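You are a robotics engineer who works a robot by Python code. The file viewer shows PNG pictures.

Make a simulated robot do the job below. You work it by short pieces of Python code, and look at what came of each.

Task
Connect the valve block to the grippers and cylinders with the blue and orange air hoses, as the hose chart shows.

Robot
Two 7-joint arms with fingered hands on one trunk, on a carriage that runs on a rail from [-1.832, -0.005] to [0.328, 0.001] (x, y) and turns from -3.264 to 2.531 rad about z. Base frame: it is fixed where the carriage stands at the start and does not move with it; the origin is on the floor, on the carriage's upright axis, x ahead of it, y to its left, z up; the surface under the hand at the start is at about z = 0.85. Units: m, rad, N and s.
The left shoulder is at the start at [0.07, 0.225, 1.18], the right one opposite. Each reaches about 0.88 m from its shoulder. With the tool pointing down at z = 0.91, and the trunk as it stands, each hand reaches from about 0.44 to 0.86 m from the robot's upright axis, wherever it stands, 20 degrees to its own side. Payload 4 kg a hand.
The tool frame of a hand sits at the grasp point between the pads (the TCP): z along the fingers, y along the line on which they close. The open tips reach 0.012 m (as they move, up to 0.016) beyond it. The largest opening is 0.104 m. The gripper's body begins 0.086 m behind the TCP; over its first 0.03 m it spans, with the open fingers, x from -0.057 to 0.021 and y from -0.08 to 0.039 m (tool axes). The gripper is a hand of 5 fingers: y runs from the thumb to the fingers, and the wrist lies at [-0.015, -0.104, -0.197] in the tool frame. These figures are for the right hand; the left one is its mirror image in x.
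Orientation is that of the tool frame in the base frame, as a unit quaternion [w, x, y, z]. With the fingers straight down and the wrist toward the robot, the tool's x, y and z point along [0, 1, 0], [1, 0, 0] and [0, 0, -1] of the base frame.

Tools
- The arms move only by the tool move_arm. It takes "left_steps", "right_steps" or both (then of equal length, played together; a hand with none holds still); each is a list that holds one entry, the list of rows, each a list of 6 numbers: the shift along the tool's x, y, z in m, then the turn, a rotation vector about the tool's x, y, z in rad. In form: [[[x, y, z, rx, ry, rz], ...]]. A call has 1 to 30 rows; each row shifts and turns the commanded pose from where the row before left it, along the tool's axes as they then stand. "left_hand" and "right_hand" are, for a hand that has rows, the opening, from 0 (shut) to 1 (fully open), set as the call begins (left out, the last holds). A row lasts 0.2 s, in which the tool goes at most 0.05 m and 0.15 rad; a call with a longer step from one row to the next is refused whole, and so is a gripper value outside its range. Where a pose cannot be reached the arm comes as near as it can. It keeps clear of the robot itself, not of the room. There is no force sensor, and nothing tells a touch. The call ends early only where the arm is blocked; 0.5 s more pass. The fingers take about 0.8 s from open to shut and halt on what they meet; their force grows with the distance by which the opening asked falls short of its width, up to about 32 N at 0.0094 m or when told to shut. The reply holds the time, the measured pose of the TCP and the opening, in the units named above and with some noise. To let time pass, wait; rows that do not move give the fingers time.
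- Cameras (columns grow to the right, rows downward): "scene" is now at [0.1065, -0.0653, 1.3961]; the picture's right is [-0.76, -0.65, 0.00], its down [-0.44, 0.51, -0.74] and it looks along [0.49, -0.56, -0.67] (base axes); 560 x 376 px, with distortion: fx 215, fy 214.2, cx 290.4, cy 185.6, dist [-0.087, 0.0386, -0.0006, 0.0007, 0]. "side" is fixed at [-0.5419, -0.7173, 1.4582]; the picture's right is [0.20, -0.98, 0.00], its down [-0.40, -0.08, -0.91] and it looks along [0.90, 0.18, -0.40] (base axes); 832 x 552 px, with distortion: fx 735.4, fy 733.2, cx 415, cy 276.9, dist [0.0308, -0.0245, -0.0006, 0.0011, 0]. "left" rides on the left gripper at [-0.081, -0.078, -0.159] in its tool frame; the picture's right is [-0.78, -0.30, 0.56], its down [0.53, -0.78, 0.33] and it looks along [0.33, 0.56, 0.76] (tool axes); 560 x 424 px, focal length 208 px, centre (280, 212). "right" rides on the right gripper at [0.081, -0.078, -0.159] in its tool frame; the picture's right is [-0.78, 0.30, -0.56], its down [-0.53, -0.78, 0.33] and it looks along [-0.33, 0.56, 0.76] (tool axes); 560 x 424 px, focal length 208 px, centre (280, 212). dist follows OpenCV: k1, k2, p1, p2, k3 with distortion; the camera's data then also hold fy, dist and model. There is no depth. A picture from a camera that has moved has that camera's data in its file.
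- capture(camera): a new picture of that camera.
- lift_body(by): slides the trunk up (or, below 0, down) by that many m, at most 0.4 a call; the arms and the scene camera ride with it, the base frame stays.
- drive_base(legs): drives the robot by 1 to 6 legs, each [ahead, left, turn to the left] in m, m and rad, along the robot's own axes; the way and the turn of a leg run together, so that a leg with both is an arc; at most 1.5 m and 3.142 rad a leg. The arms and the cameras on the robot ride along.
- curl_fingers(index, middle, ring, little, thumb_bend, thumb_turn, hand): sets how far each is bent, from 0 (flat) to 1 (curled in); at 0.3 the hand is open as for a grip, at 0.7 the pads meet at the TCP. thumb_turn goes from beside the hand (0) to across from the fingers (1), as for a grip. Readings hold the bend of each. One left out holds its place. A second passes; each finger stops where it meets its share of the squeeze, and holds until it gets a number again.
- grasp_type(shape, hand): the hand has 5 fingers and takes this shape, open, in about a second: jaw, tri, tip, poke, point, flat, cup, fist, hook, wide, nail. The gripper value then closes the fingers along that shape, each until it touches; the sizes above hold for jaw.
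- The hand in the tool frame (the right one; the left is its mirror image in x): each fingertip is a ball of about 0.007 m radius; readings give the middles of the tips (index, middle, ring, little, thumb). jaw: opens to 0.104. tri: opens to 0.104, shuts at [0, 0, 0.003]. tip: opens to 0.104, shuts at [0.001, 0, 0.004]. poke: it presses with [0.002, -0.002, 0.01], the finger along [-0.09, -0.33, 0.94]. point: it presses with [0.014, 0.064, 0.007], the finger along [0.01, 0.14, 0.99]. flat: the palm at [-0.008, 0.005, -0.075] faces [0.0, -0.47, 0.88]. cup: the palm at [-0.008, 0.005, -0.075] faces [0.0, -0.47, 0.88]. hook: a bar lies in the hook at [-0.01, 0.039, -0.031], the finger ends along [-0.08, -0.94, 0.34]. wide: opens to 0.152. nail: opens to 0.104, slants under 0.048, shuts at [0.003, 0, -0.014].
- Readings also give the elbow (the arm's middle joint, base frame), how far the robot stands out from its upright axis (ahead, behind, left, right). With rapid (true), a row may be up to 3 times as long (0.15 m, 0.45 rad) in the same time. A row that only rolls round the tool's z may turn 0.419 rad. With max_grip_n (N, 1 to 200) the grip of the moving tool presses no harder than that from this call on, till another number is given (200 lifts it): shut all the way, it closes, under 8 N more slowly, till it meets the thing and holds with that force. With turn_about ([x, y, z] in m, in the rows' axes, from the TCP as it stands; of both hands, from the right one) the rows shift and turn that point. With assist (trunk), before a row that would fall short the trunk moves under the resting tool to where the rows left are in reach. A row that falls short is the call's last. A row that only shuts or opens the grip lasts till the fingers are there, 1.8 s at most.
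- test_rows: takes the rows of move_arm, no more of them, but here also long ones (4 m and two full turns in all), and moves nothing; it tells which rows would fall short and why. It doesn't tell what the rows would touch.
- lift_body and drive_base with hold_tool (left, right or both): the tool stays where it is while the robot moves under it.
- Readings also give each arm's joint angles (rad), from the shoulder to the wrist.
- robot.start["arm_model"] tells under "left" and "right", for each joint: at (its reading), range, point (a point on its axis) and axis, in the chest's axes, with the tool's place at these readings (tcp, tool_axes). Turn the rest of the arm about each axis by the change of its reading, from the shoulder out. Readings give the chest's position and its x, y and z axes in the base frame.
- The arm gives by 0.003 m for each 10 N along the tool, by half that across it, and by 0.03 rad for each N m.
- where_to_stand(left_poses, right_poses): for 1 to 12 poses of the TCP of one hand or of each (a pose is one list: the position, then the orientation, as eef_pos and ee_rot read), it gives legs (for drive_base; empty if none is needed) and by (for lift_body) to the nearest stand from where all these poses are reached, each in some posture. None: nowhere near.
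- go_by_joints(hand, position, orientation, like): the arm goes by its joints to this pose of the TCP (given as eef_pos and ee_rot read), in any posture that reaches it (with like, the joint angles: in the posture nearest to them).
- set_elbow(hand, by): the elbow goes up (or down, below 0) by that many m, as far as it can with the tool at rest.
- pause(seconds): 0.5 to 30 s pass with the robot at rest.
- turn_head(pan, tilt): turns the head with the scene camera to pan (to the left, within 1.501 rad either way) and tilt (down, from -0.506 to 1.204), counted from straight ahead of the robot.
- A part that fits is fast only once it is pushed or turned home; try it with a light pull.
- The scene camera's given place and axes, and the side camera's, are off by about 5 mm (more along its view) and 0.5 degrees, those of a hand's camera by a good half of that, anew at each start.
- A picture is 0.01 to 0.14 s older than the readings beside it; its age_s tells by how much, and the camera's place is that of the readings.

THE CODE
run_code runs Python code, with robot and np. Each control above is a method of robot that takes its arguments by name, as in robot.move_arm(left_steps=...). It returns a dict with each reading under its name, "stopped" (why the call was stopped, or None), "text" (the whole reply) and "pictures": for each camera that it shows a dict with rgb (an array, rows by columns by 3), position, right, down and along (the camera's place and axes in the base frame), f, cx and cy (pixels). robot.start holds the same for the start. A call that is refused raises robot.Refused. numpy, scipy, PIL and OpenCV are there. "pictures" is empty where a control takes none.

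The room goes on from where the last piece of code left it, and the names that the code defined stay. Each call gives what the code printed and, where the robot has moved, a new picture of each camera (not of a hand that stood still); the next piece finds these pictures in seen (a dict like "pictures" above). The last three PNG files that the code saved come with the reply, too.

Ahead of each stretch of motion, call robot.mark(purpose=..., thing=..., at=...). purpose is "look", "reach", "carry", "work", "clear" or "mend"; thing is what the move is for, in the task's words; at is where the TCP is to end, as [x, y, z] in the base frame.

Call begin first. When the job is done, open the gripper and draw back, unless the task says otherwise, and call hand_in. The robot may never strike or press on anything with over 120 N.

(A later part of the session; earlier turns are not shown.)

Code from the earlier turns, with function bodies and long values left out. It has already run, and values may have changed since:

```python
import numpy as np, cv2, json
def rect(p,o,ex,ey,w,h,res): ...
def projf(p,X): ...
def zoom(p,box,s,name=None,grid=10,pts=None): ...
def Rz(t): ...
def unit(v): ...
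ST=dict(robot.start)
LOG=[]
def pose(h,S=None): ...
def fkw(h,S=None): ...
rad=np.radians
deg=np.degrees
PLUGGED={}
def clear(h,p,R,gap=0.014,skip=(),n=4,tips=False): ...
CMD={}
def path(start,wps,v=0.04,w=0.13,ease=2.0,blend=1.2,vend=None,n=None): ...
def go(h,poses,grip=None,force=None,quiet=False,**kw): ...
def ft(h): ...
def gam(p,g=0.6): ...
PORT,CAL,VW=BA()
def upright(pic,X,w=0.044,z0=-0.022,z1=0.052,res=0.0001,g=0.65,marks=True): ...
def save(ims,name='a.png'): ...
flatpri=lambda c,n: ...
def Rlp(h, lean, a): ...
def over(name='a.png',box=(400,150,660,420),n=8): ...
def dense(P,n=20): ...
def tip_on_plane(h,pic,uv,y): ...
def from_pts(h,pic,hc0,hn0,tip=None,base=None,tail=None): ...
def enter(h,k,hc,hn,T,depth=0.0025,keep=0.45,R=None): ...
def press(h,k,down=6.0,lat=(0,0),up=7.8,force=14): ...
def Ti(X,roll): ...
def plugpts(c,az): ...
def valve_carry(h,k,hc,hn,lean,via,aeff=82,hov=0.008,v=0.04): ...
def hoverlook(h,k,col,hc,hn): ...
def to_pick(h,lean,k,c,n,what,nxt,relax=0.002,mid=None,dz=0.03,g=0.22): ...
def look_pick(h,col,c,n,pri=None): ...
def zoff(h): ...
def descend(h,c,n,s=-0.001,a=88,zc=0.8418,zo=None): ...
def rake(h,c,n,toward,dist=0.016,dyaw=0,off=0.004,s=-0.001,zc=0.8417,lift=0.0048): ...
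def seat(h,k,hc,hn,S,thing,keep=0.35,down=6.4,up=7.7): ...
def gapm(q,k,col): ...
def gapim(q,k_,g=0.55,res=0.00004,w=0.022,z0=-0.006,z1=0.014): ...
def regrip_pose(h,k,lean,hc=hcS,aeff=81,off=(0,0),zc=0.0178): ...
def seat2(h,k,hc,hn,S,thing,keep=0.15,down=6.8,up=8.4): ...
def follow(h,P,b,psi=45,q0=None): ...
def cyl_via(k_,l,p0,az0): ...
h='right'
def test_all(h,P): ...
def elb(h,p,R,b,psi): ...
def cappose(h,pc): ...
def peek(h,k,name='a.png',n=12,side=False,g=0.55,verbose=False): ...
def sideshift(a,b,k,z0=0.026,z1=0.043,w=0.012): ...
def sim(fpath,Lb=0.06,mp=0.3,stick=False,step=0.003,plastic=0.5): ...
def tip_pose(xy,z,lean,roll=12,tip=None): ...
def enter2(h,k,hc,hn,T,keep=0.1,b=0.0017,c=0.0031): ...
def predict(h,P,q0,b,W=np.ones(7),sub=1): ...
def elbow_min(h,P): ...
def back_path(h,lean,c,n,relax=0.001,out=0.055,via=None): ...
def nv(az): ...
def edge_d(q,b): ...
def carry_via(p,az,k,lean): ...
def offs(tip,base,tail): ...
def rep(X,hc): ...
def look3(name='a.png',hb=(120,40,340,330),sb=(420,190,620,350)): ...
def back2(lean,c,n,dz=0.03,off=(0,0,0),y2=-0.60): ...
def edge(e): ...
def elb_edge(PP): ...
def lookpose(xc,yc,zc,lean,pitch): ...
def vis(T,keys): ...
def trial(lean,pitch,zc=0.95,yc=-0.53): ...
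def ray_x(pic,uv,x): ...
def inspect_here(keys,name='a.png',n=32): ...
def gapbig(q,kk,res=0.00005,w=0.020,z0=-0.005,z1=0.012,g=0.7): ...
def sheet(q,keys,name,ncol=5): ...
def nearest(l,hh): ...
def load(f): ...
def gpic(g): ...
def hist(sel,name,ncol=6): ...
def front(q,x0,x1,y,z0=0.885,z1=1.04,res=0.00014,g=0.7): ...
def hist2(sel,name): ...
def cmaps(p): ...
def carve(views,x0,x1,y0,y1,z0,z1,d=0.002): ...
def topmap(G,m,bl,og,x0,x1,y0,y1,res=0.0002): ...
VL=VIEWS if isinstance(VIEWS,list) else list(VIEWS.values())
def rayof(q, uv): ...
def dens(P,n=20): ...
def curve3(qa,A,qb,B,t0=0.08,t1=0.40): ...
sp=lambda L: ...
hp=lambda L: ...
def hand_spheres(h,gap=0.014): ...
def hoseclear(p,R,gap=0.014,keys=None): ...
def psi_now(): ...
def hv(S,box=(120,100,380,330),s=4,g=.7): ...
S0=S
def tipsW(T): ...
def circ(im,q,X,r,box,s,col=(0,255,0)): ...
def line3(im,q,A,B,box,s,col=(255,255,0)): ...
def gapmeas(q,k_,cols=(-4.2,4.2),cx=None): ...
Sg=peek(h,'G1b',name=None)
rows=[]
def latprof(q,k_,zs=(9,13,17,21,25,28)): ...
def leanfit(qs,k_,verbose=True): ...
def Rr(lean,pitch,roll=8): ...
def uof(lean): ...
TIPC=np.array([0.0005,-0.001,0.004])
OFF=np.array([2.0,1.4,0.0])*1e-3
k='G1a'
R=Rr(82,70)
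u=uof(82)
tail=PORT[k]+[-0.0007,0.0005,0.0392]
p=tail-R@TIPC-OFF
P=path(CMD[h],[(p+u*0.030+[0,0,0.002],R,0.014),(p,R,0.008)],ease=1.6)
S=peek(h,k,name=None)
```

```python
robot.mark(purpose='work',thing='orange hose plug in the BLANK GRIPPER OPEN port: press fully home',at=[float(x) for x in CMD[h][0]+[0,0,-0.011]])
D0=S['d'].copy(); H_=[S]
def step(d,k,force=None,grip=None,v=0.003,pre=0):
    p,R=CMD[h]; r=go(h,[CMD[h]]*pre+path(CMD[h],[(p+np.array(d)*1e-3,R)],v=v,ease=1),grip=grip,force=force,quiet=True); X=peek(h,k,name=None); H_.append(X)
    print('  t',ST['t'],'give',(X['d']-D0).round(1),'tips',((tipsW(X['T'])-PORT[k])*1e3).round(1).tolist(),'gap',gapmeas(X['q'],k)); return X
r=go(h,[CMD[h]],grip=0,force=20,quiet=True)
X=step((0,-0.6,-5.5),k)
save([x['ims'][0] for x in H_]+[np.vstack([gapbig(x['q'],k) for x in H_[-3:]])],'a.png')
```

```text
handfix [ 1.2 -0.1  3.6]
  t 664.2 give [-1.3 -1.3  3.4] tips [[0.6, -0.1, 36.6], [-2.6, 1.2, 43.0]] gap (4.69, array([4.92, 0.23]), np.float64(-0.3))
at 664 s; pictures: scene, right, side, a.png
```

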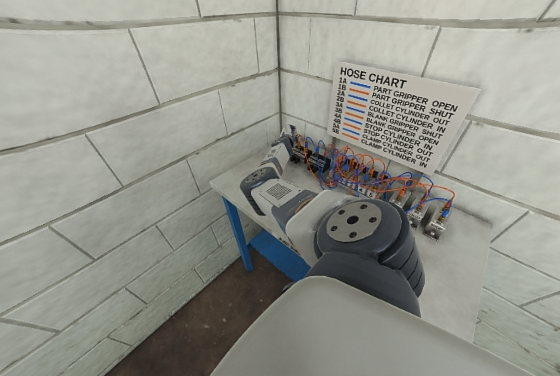

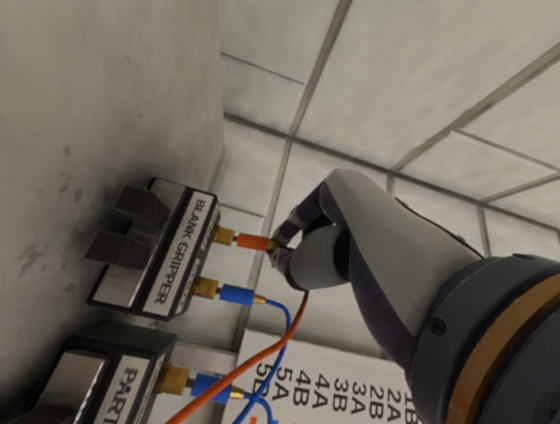

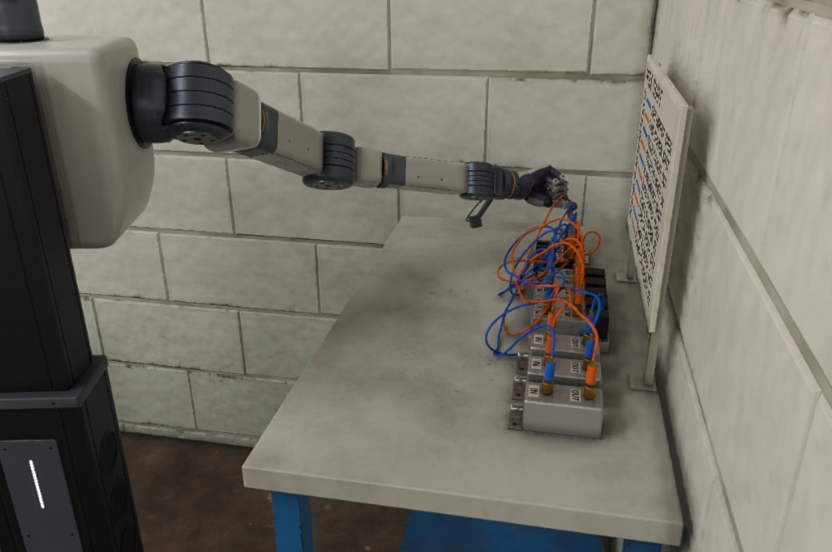

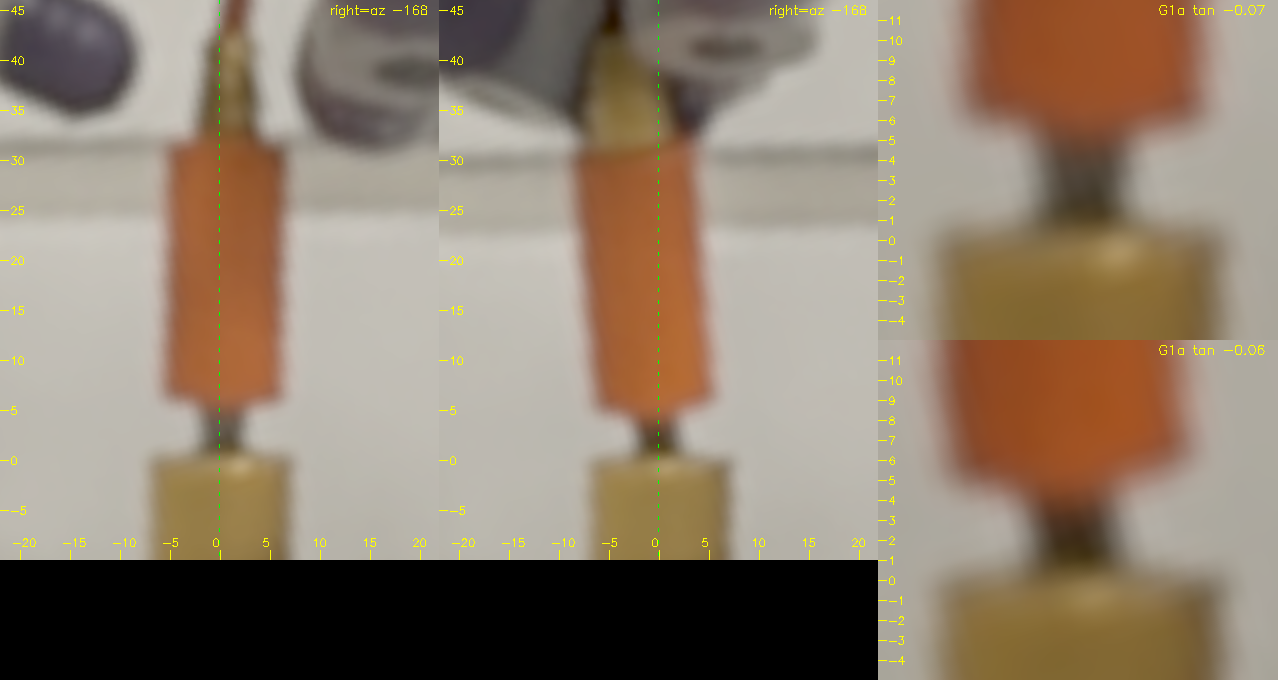

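```python
robot.mark(purpose='mend',thing='orange hose plug in the BLANK GRIPPER OPEN port: right it',at=[float(x) for x in CMD[h][0]+[-0.0035,-0.003,0.004]])
X=step((-3.5,-3.0,3.6),k)
save([x['ims'][0] for x in H_]+[np.vstack([gapbig(x['q'],k) for x in H_[-3:]])],'a.png'); ft(h)
```

```text
handfix [2.9 1.1 1. ]
  t 665.3 give [ 0.4 -0.1  0.8] tips [[-1.2, -1.9, 37.6], [-4.4, -0.6, 44.0]] gap (4.81, array([5.19, 0.38]), np.float64(0.2))
 tips idx [2.  0.7 2.6] mid [ -8.2  -1.9 -59.1] thumb [-4.1 -1.8 -0.4] bend [0.72, 1.0, 1.0, 1.0, 0.71, 1.0]
at 665 s; pictures: scene, side, a.png
```

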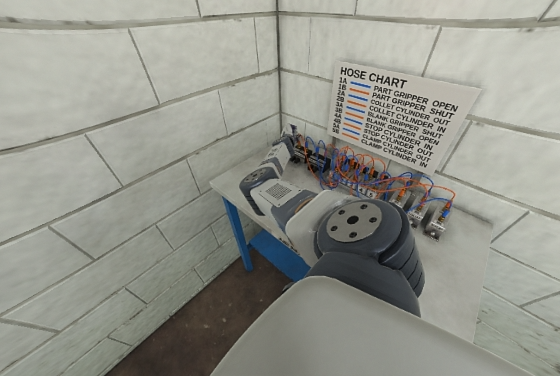

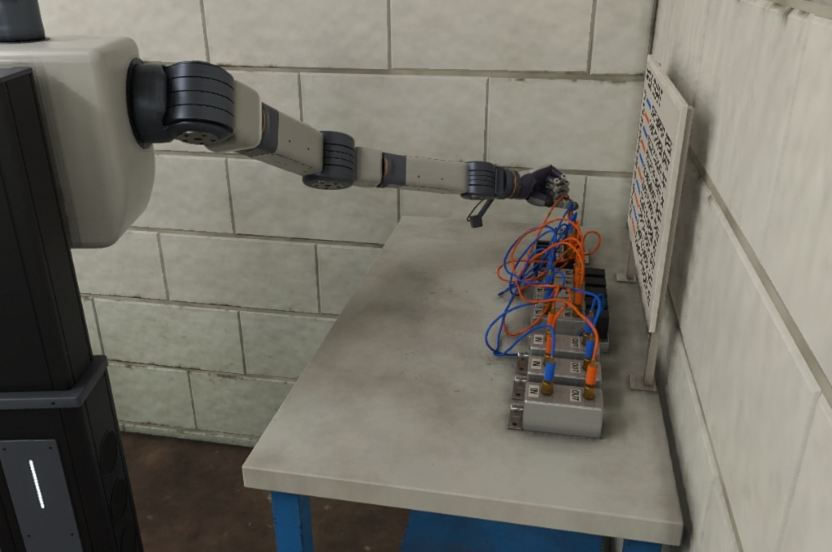

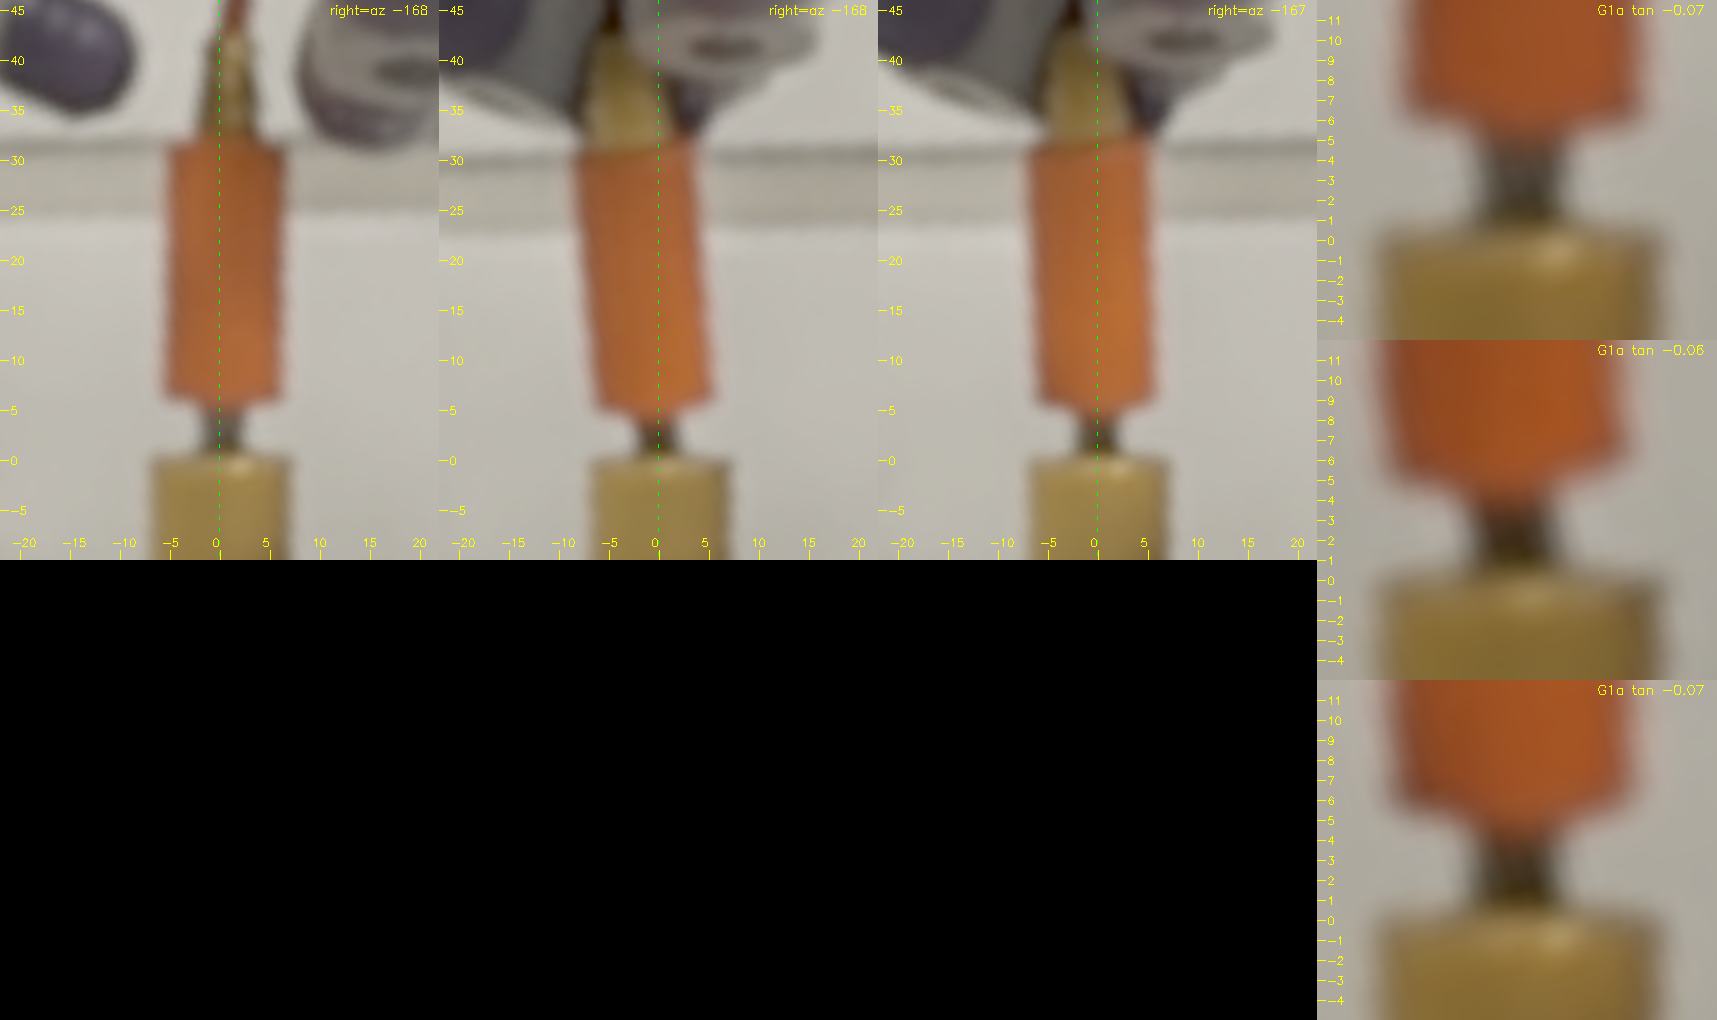

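```python
OFF=D0*1e-3; R=CMD[h][1]
tgt=PORT[k]+[0.0008,0.0020,0.0235]; p=tgt-R@np.array([0.0003,-0.0012,0.0035])-OFF; print((p-CMD[h][0])*1e3)
pm=CMD[h][0].copy(); pm[:2]=p[:2]; pm[2]-=0.001
P=[CMD[h]]+path(CMD[h],[(pm,R),(p,R)],v=0.005,ease=1.2)
r=go(h,P,grip=0.19,force=200); ft(h)
S=peek(h,k,name=None); print((tipsW(S['T'])-PORT[k])*1e3, gapmeas(S['q'],k))
us=projf(S['side'],PORT[k])[0]
save([hv(S,(170,170,350,330),4),S['ims'][0],zoom(gam(S['side'],.7),(us[0]-35,us[1]-45,us[0]+20,us[1]+12),10,pts=[us])],'a.png')
```

```text
[  4.7106   4.8442 -14.3609]
t=667.7 right at [ 0.9934 -0.7474  0.9417] meas-cmd [ 1.4766  1.8897 -0.4404] [0.11 0.05 0.09] fk-cmd [ 2.2  2.1 -1.1] gap 0.0205 q [0.995, 0.442, 1.593, 0.717, 0.058, 0.073, -2.34] elbow [0.7291, -0.2997, 1.0944] chest z 1.256
 tips idx [ 0.7 16.4  4.3] mid [ -9.1  -4.2 -47.1] thumb [  0.8 -18.4   2.6] bend [0.61, 0.93, 0.95, 0.96, 0.61, 1.0]
 handfix [ 2.4  1.8 -0.6]
[[ 17.8414  -1.3028  24.3183]
 [-15.8136   6.7454  20.2558]] (6.55, array([6.57, 0.03]), np.float64(-0.7))
at 668 s; pictures: scene, right, side, a.png
```

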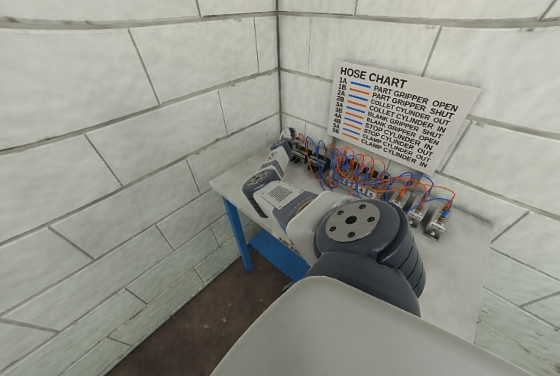

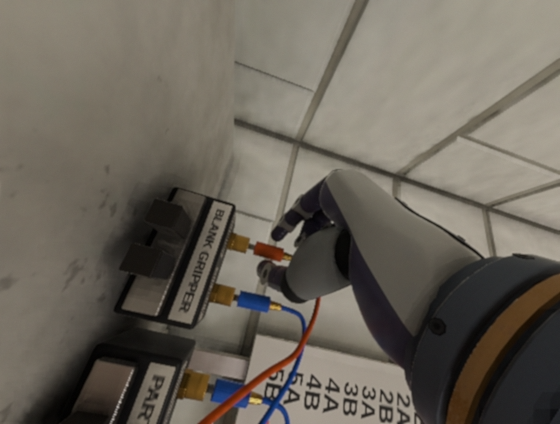

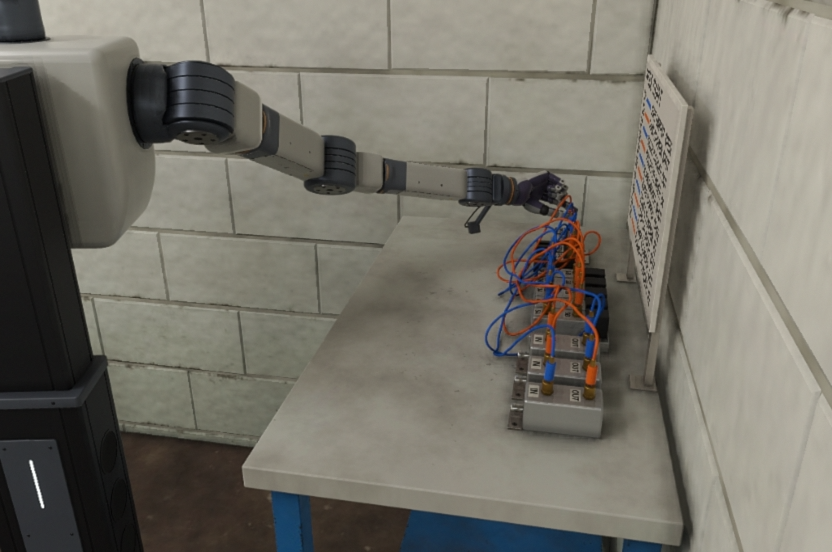

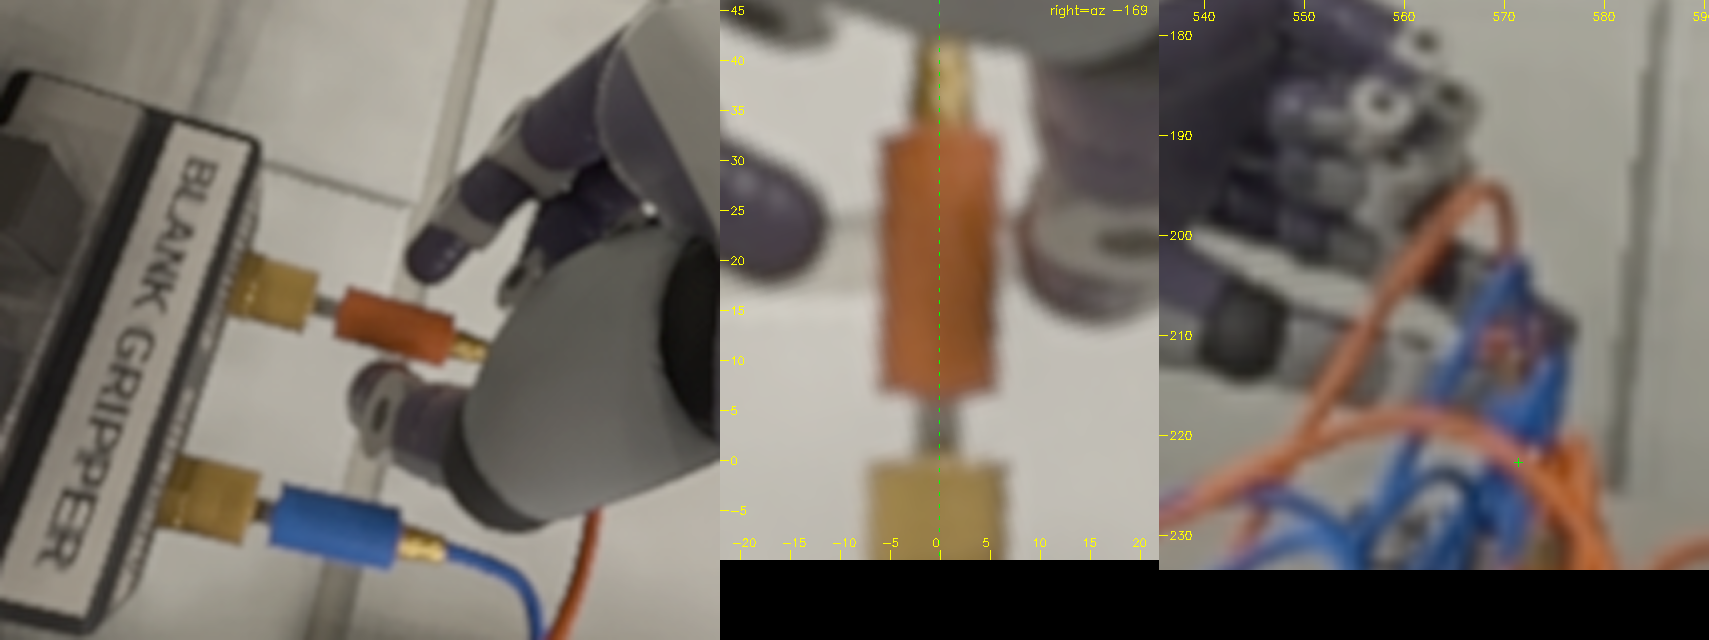

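```python
print(gapmeas(S['q'],'G1b'))
robot.mark(purpose='work',thing='orange hose plug in the BLANK GRIPPER OPEN port: press fully home',at=[float(x) for x in CMD[h][0]+[0,-0.002,-0.011]])
D0=S['d'].copy(); H_=[S]
r=go(h,[CMD[h]],grip=0,force=14,quiet=True); ft(h)
X=step((-0.3,-2.2,-1.0),k); ft(h)
save([x['ims'][0] for x in H_]+[np.vstack([gapbig(x['q'],k) for x in H_[-3:]]),zoom(gam(X['side'],.7),(us[0]-20,us[1]-40,us[0]+15,us[1]+12),10,pts=[us])],'a.png')
```

```text
(5.18, array([ 4.95, -0.23]), np.float64(0.8))
 tips idx [1.1 7.7 5. ] mid [ -7.8  -2.9 -51.9] thumb [ -1.  -14.1   2.1] bend [0.69, 0.96, 0.98, 0.99, 0.65, 1.0]
 handfix [ 2.9  2.8 -0.1]
  t 670.0 give [0.5 1.1 0.5] tips [[9.5, -1.4, 22.1], [-10.0, 4.6, 22.6]] gap (7.25, array([ 7.03, -0.22]), np.float64(-0.9))
 tips idx [1.1 7.7 5. ] mid [ -7.9  -2.4 -58.4] thumb [ -1.1 -12.4   1.8] bend [0.68, 1.0, 1.0, 1.0, 0.65, 1.0]
at 670 s; pictures: scene, right, side, a.png
```

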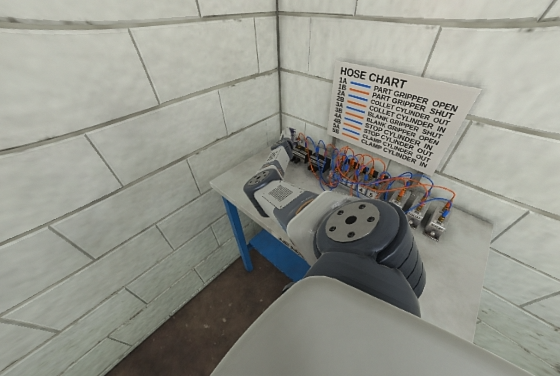

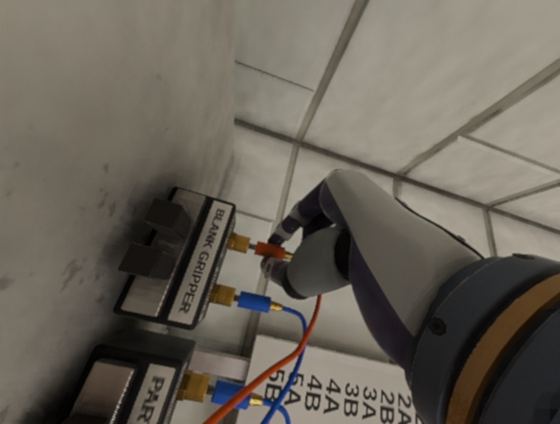

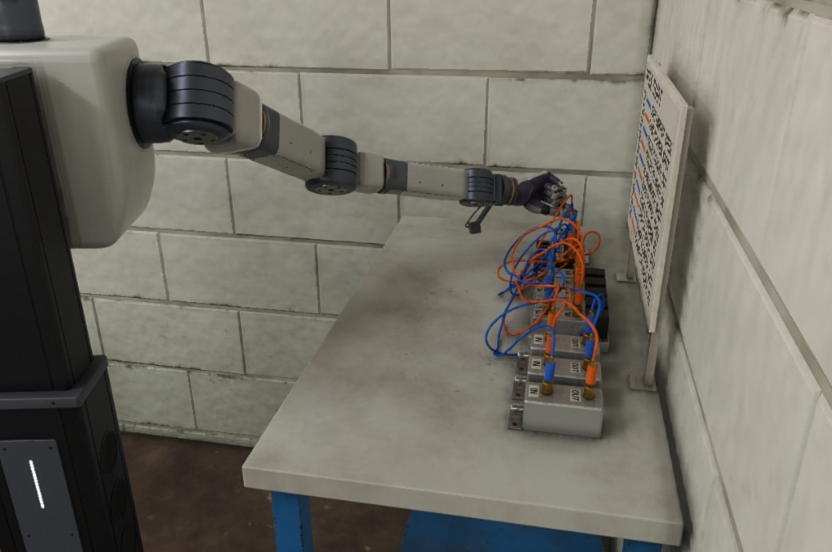

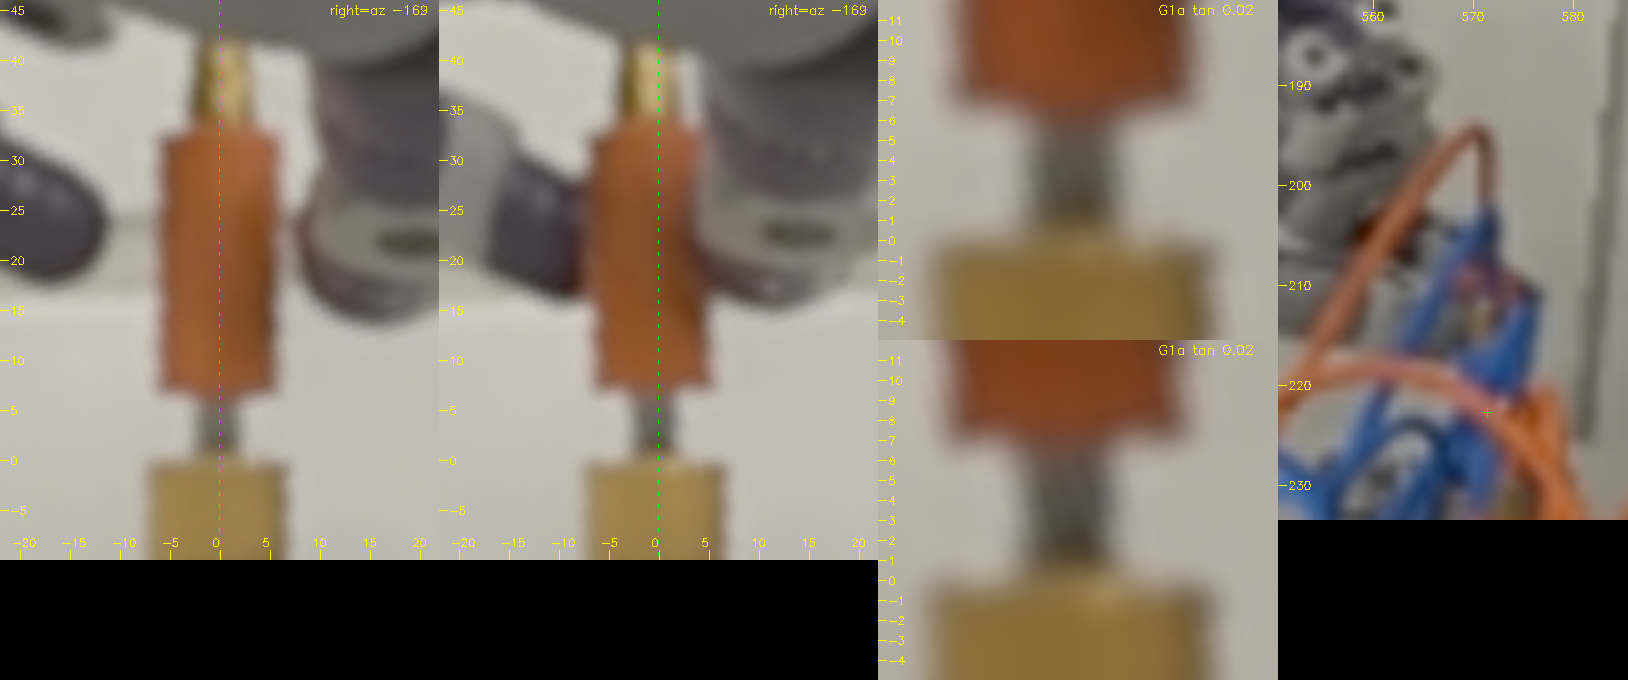

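```python
X=step((-0.5,0,-5.5),k,force=20,grip=0); ft(h)
save([x['ims'][0] for x in H_[-2:]]+[np.vstack([gapbig(x['q'],k) for x in H_[-3:]]),zoom(gam(X['side'],.7),(us[0]-20,us[1]-40,us[0]+15,us[1]+12),10,pts=[us])],'a.png')
```

```text
handfix [2.  1.8 3.5]
  t 671.0 give [-0.4 -0.   4.2] tips [[9.0, -1.7, 21.0], [-10.8, 3.9, 19.6]] gap (6.13, array([ 6.12, -0.02]), np.float64(-0.5))
 tips idx [0.8 8.5 4. ] mid [ -7.9  -2.4 -58.4] thumb [  0.2 -12.    1.8] bend [0.68, 1.0, 1.0, 1.0, 0.65, 1.0]
at 671 s; pictures: scene, side, a.png
```

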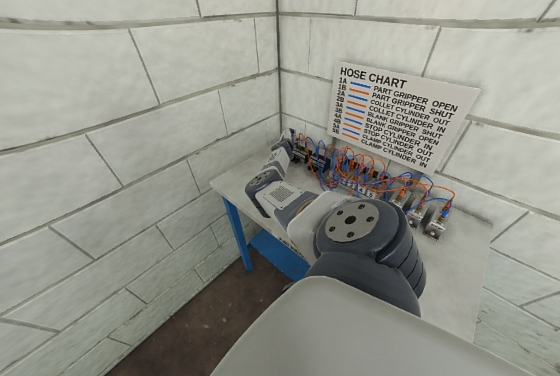

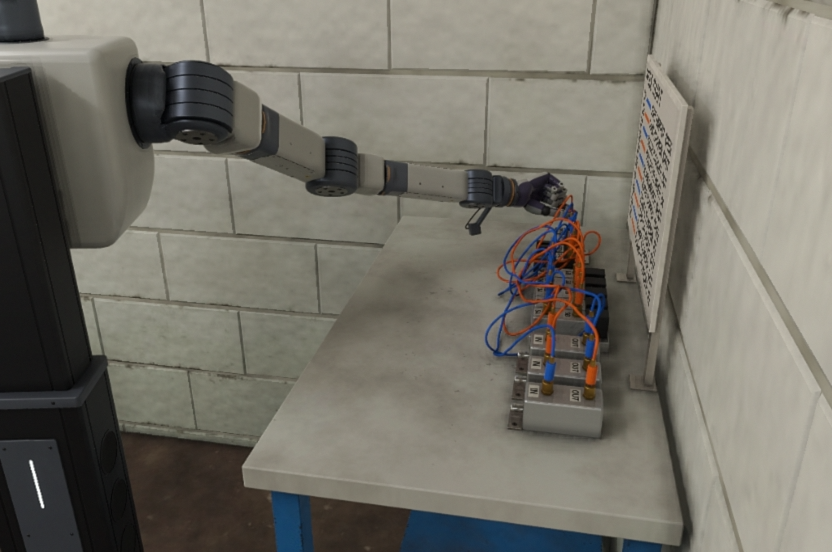

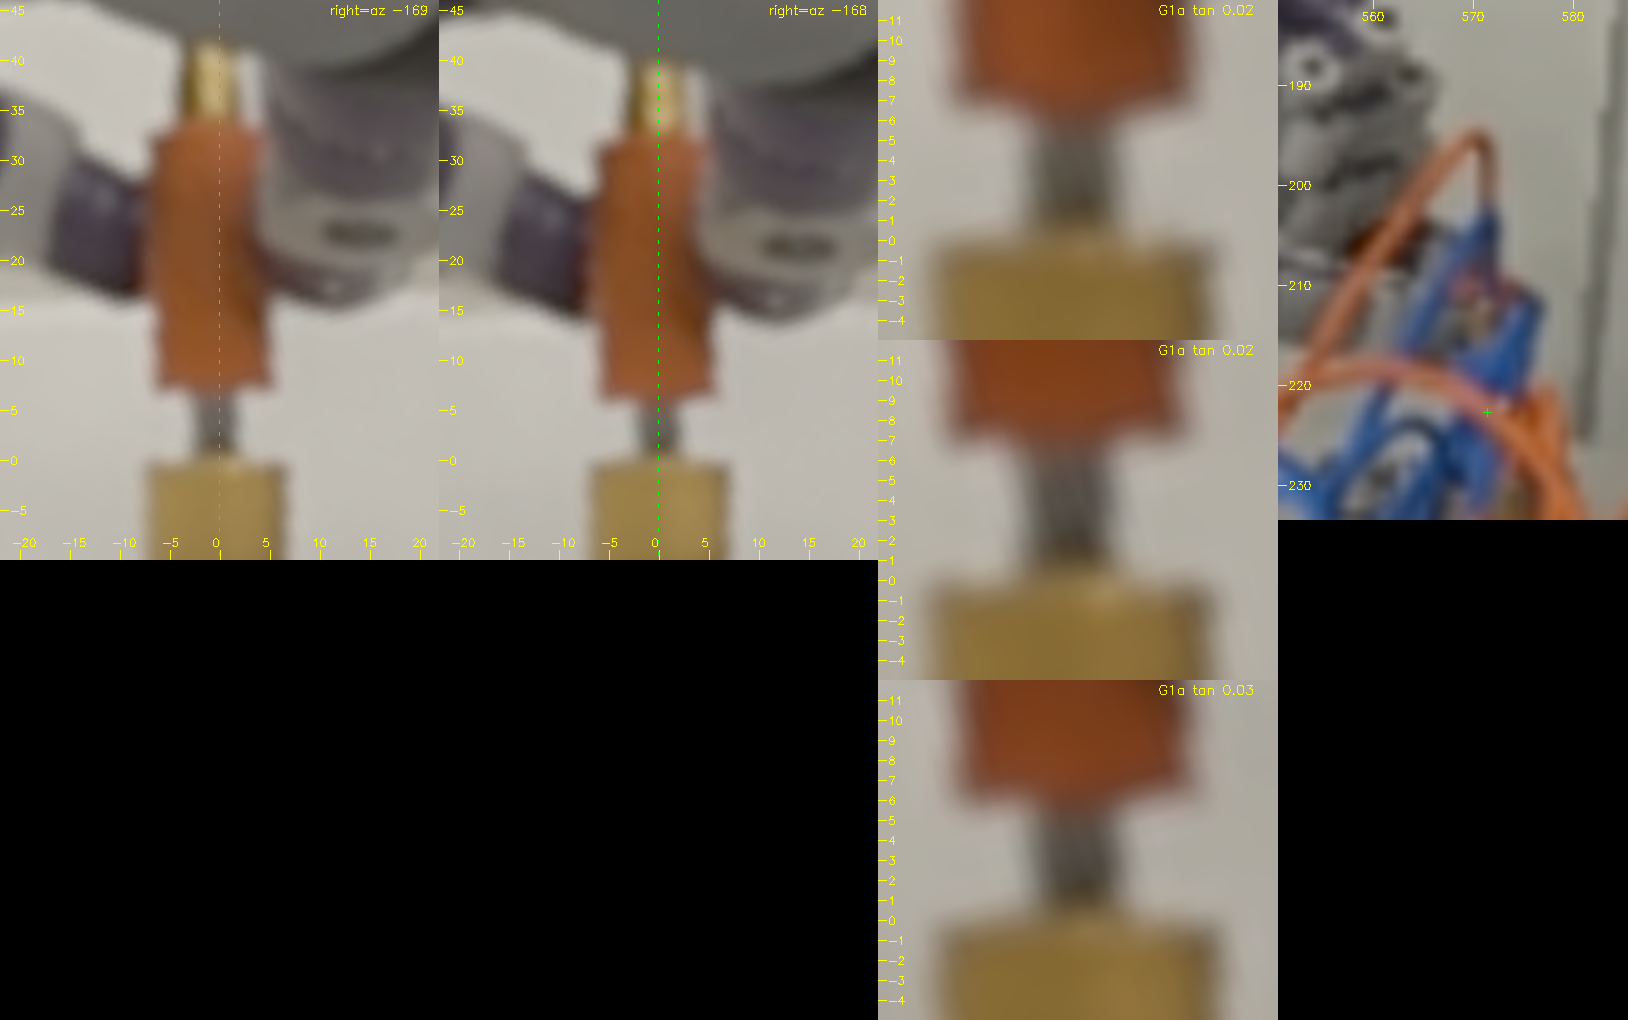

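```python
X=step((-0.4,-0.8,-3.5),k,force=24,grip=0); ft(h)
save([x['ims'][0] for x in H_[-2:]]+[np.vstack([gapbig(x['q'],k) for x in H_[-3:]]),zoom(gam(X['side'],.7),(us[0]-20,us[1]-40,us[0]+15,us[1]+12),10,pts=[us])],'a.png')
```

```text
handfix [1.9 1.5 5.6]
  t 671.7 give [-0.5 -0.3  6.2] tips [[8.6, -2.8, 19.5], [-11.2, 2.8, 18.1]] gap (5.32, array([ 5.26, -0.06]), np.float64(-0.4))
 tips idx [0.8 8.5 4. ] mid [ -7.9  -2.4 -58.4] thumb [  0.2 -12.    1.8] bend [0.68, 1.0, 1.0, 1.0, 0.65, 1.0]
at 672 s; pictures: scene, side, a.png
```

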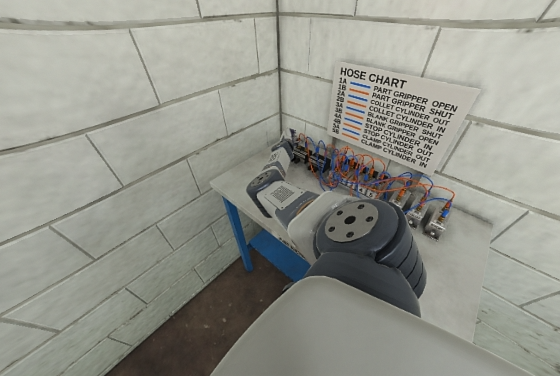

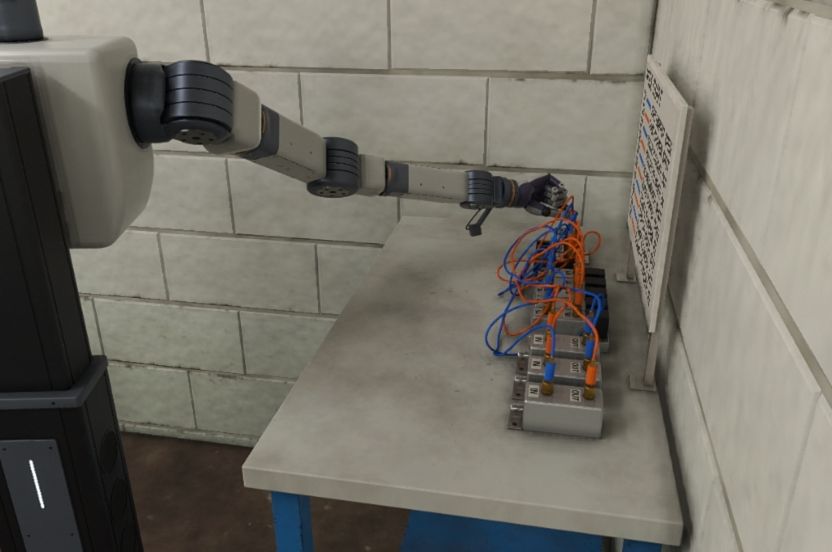

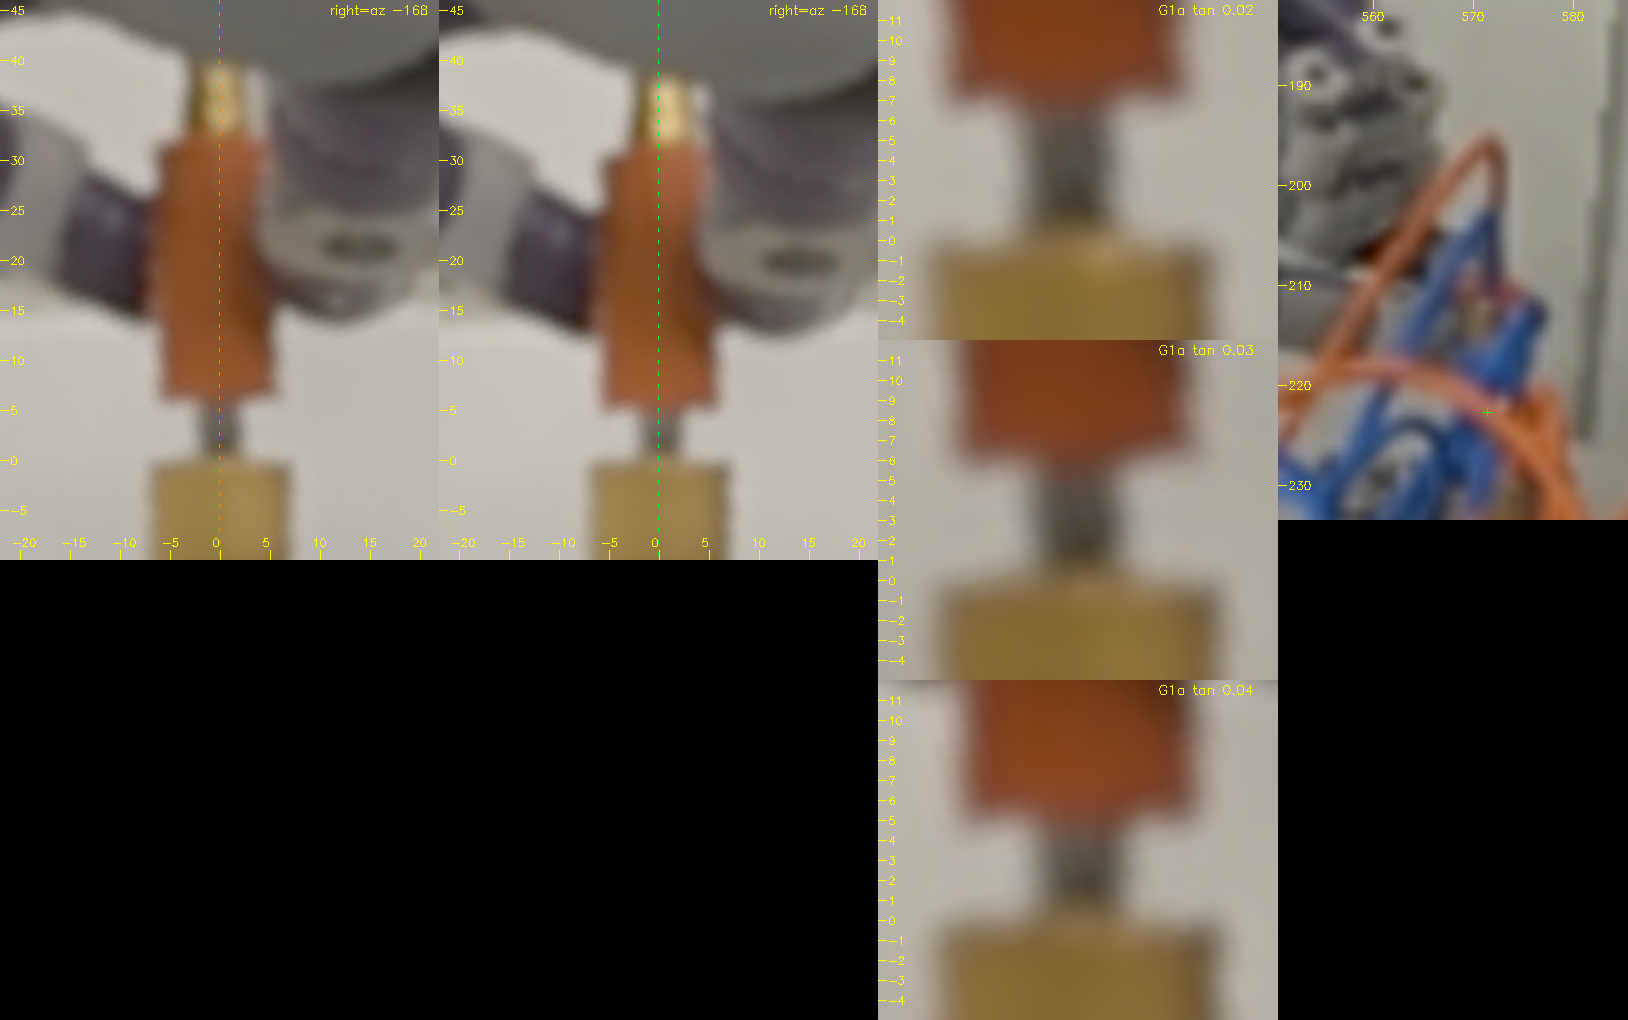

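```python
X=step((0,-0.4,-3.5),k,force=28,grip=0); ft(h)
save([x['ims'][0] for x in H_[-2:]]+[np.vstack([gapbig(x['q'],k) for x in H_[-3:]]),zoom(gam(X['side'],.7),(us[0]-20,us[1]-40,us[0]+15,us[1]+12),10,pts=[us])],'a.png')
```

```text
handfix [1.8 0.5 4.4]
  t 672.7 give [-0.6 -1.3  5. ] tips [[8.4, -4.2, 14.8], [-11.4, 1.4, 13.4]] gap (6.31, array([6.65, 0.34]), np.float64(-1.2))
 tips idx [0.8 8.5 4. ] mid [ -7.9  -2.4 -58.4] thumb [  0.2 -12.    1.8] bend [0.68, 1.0, 1.0, 1.0, 0.65, 1.0]
at 673 s; pictures: scene, right, side, a.png
```

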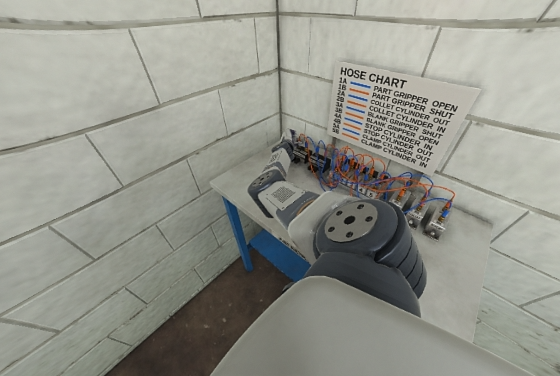

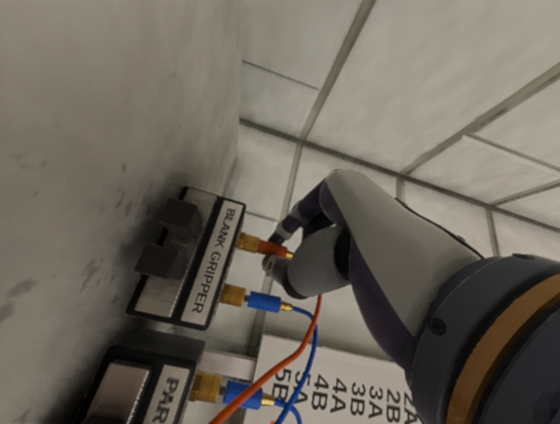

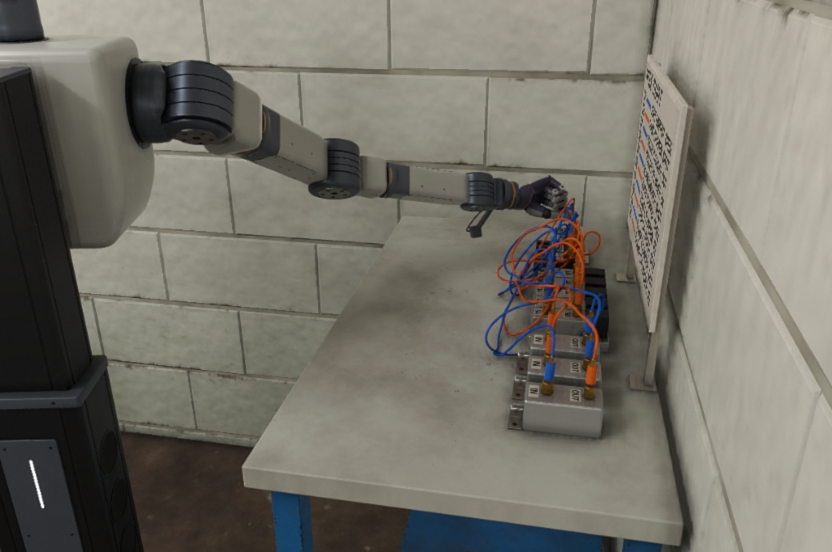

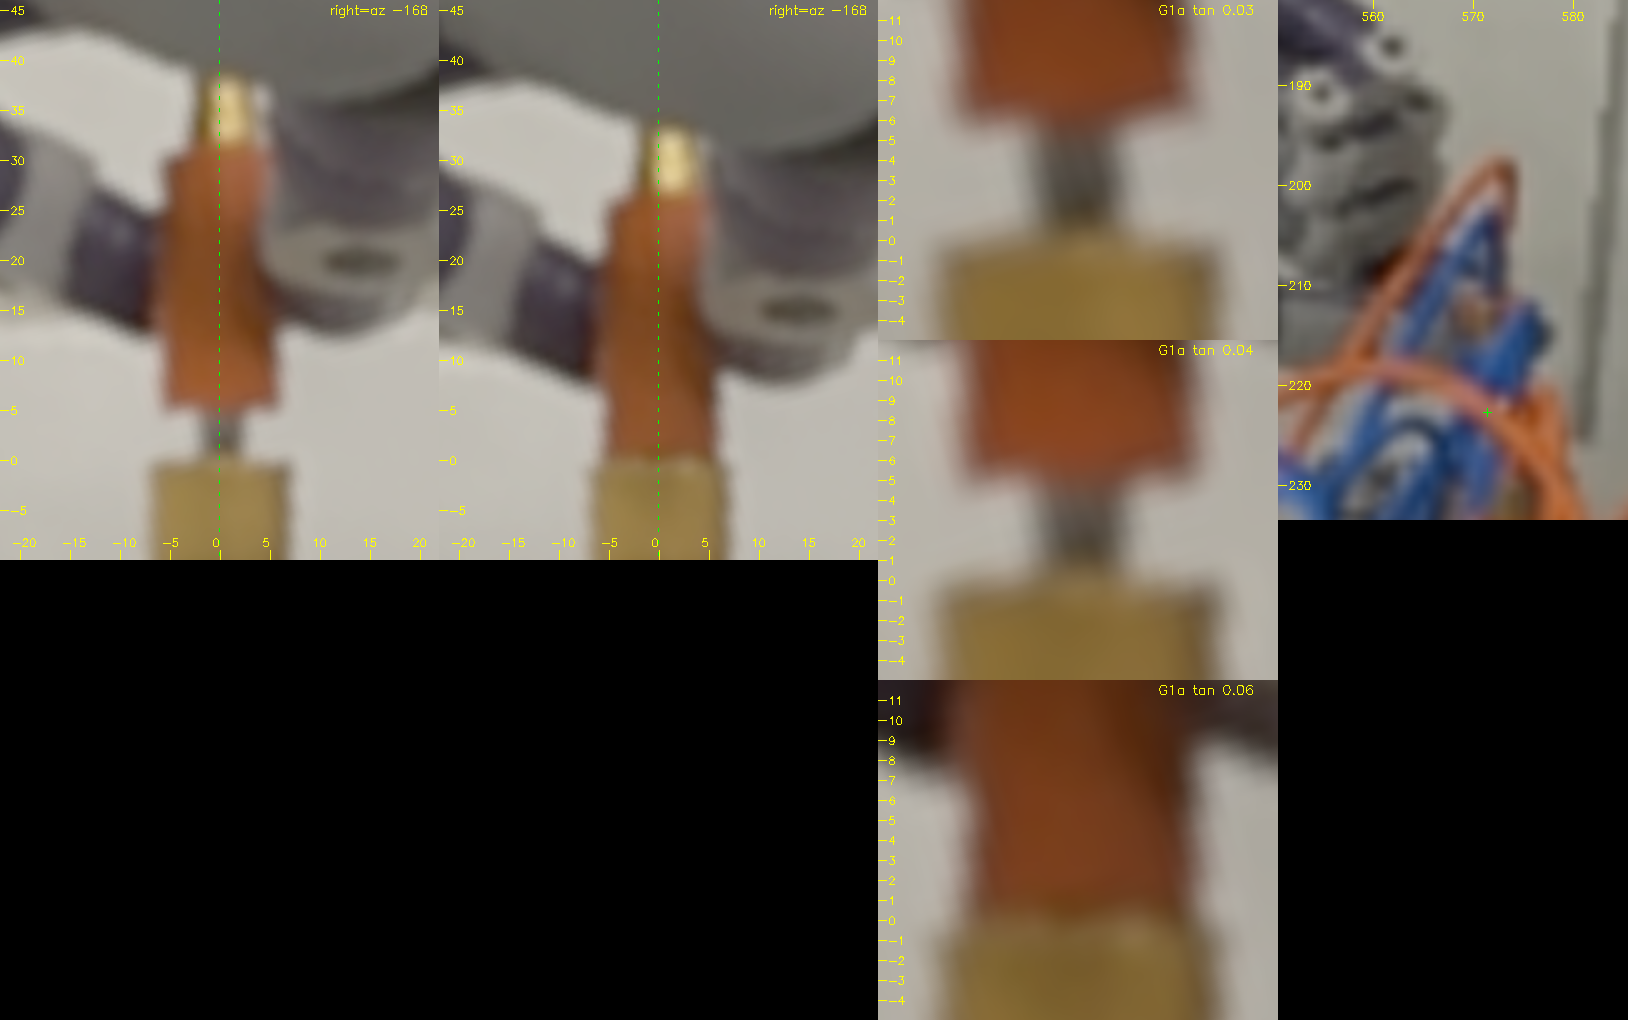

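```python
X=step((0.3,0.6,7.4),k,v=0.004); ft(h)
save([x['ims'][0] for x in H_[-2:]]+[np.vstack([gapbig(x['q'],k) for x in H_[-2:]]),upright(X['q'],PORT['G1b'],w=0.044,z0=-0.010,z1=0.046,g=.55)],'a.png')
```

```text
handfix [ 1.8  1.  -1.3]
  t 673.5 give [-0.6 -0.8 -0.7] tips [[8.5, -3.5, 15.7], [-10.7, 2.4, 15.7]] gap (6.21, array([7.41, 1.2 ]), np.float64(-1.1))
 tips idx [1.4 8.2 4.6] mid [ -7.9  -2.4 -58.4] thumb [ -0.3 -11.6   1.7] bend [0.69, 1.0, 1.0, 1.0, 0.65, 1.0]
at 674 s; pictures: scene, side, a.png
```

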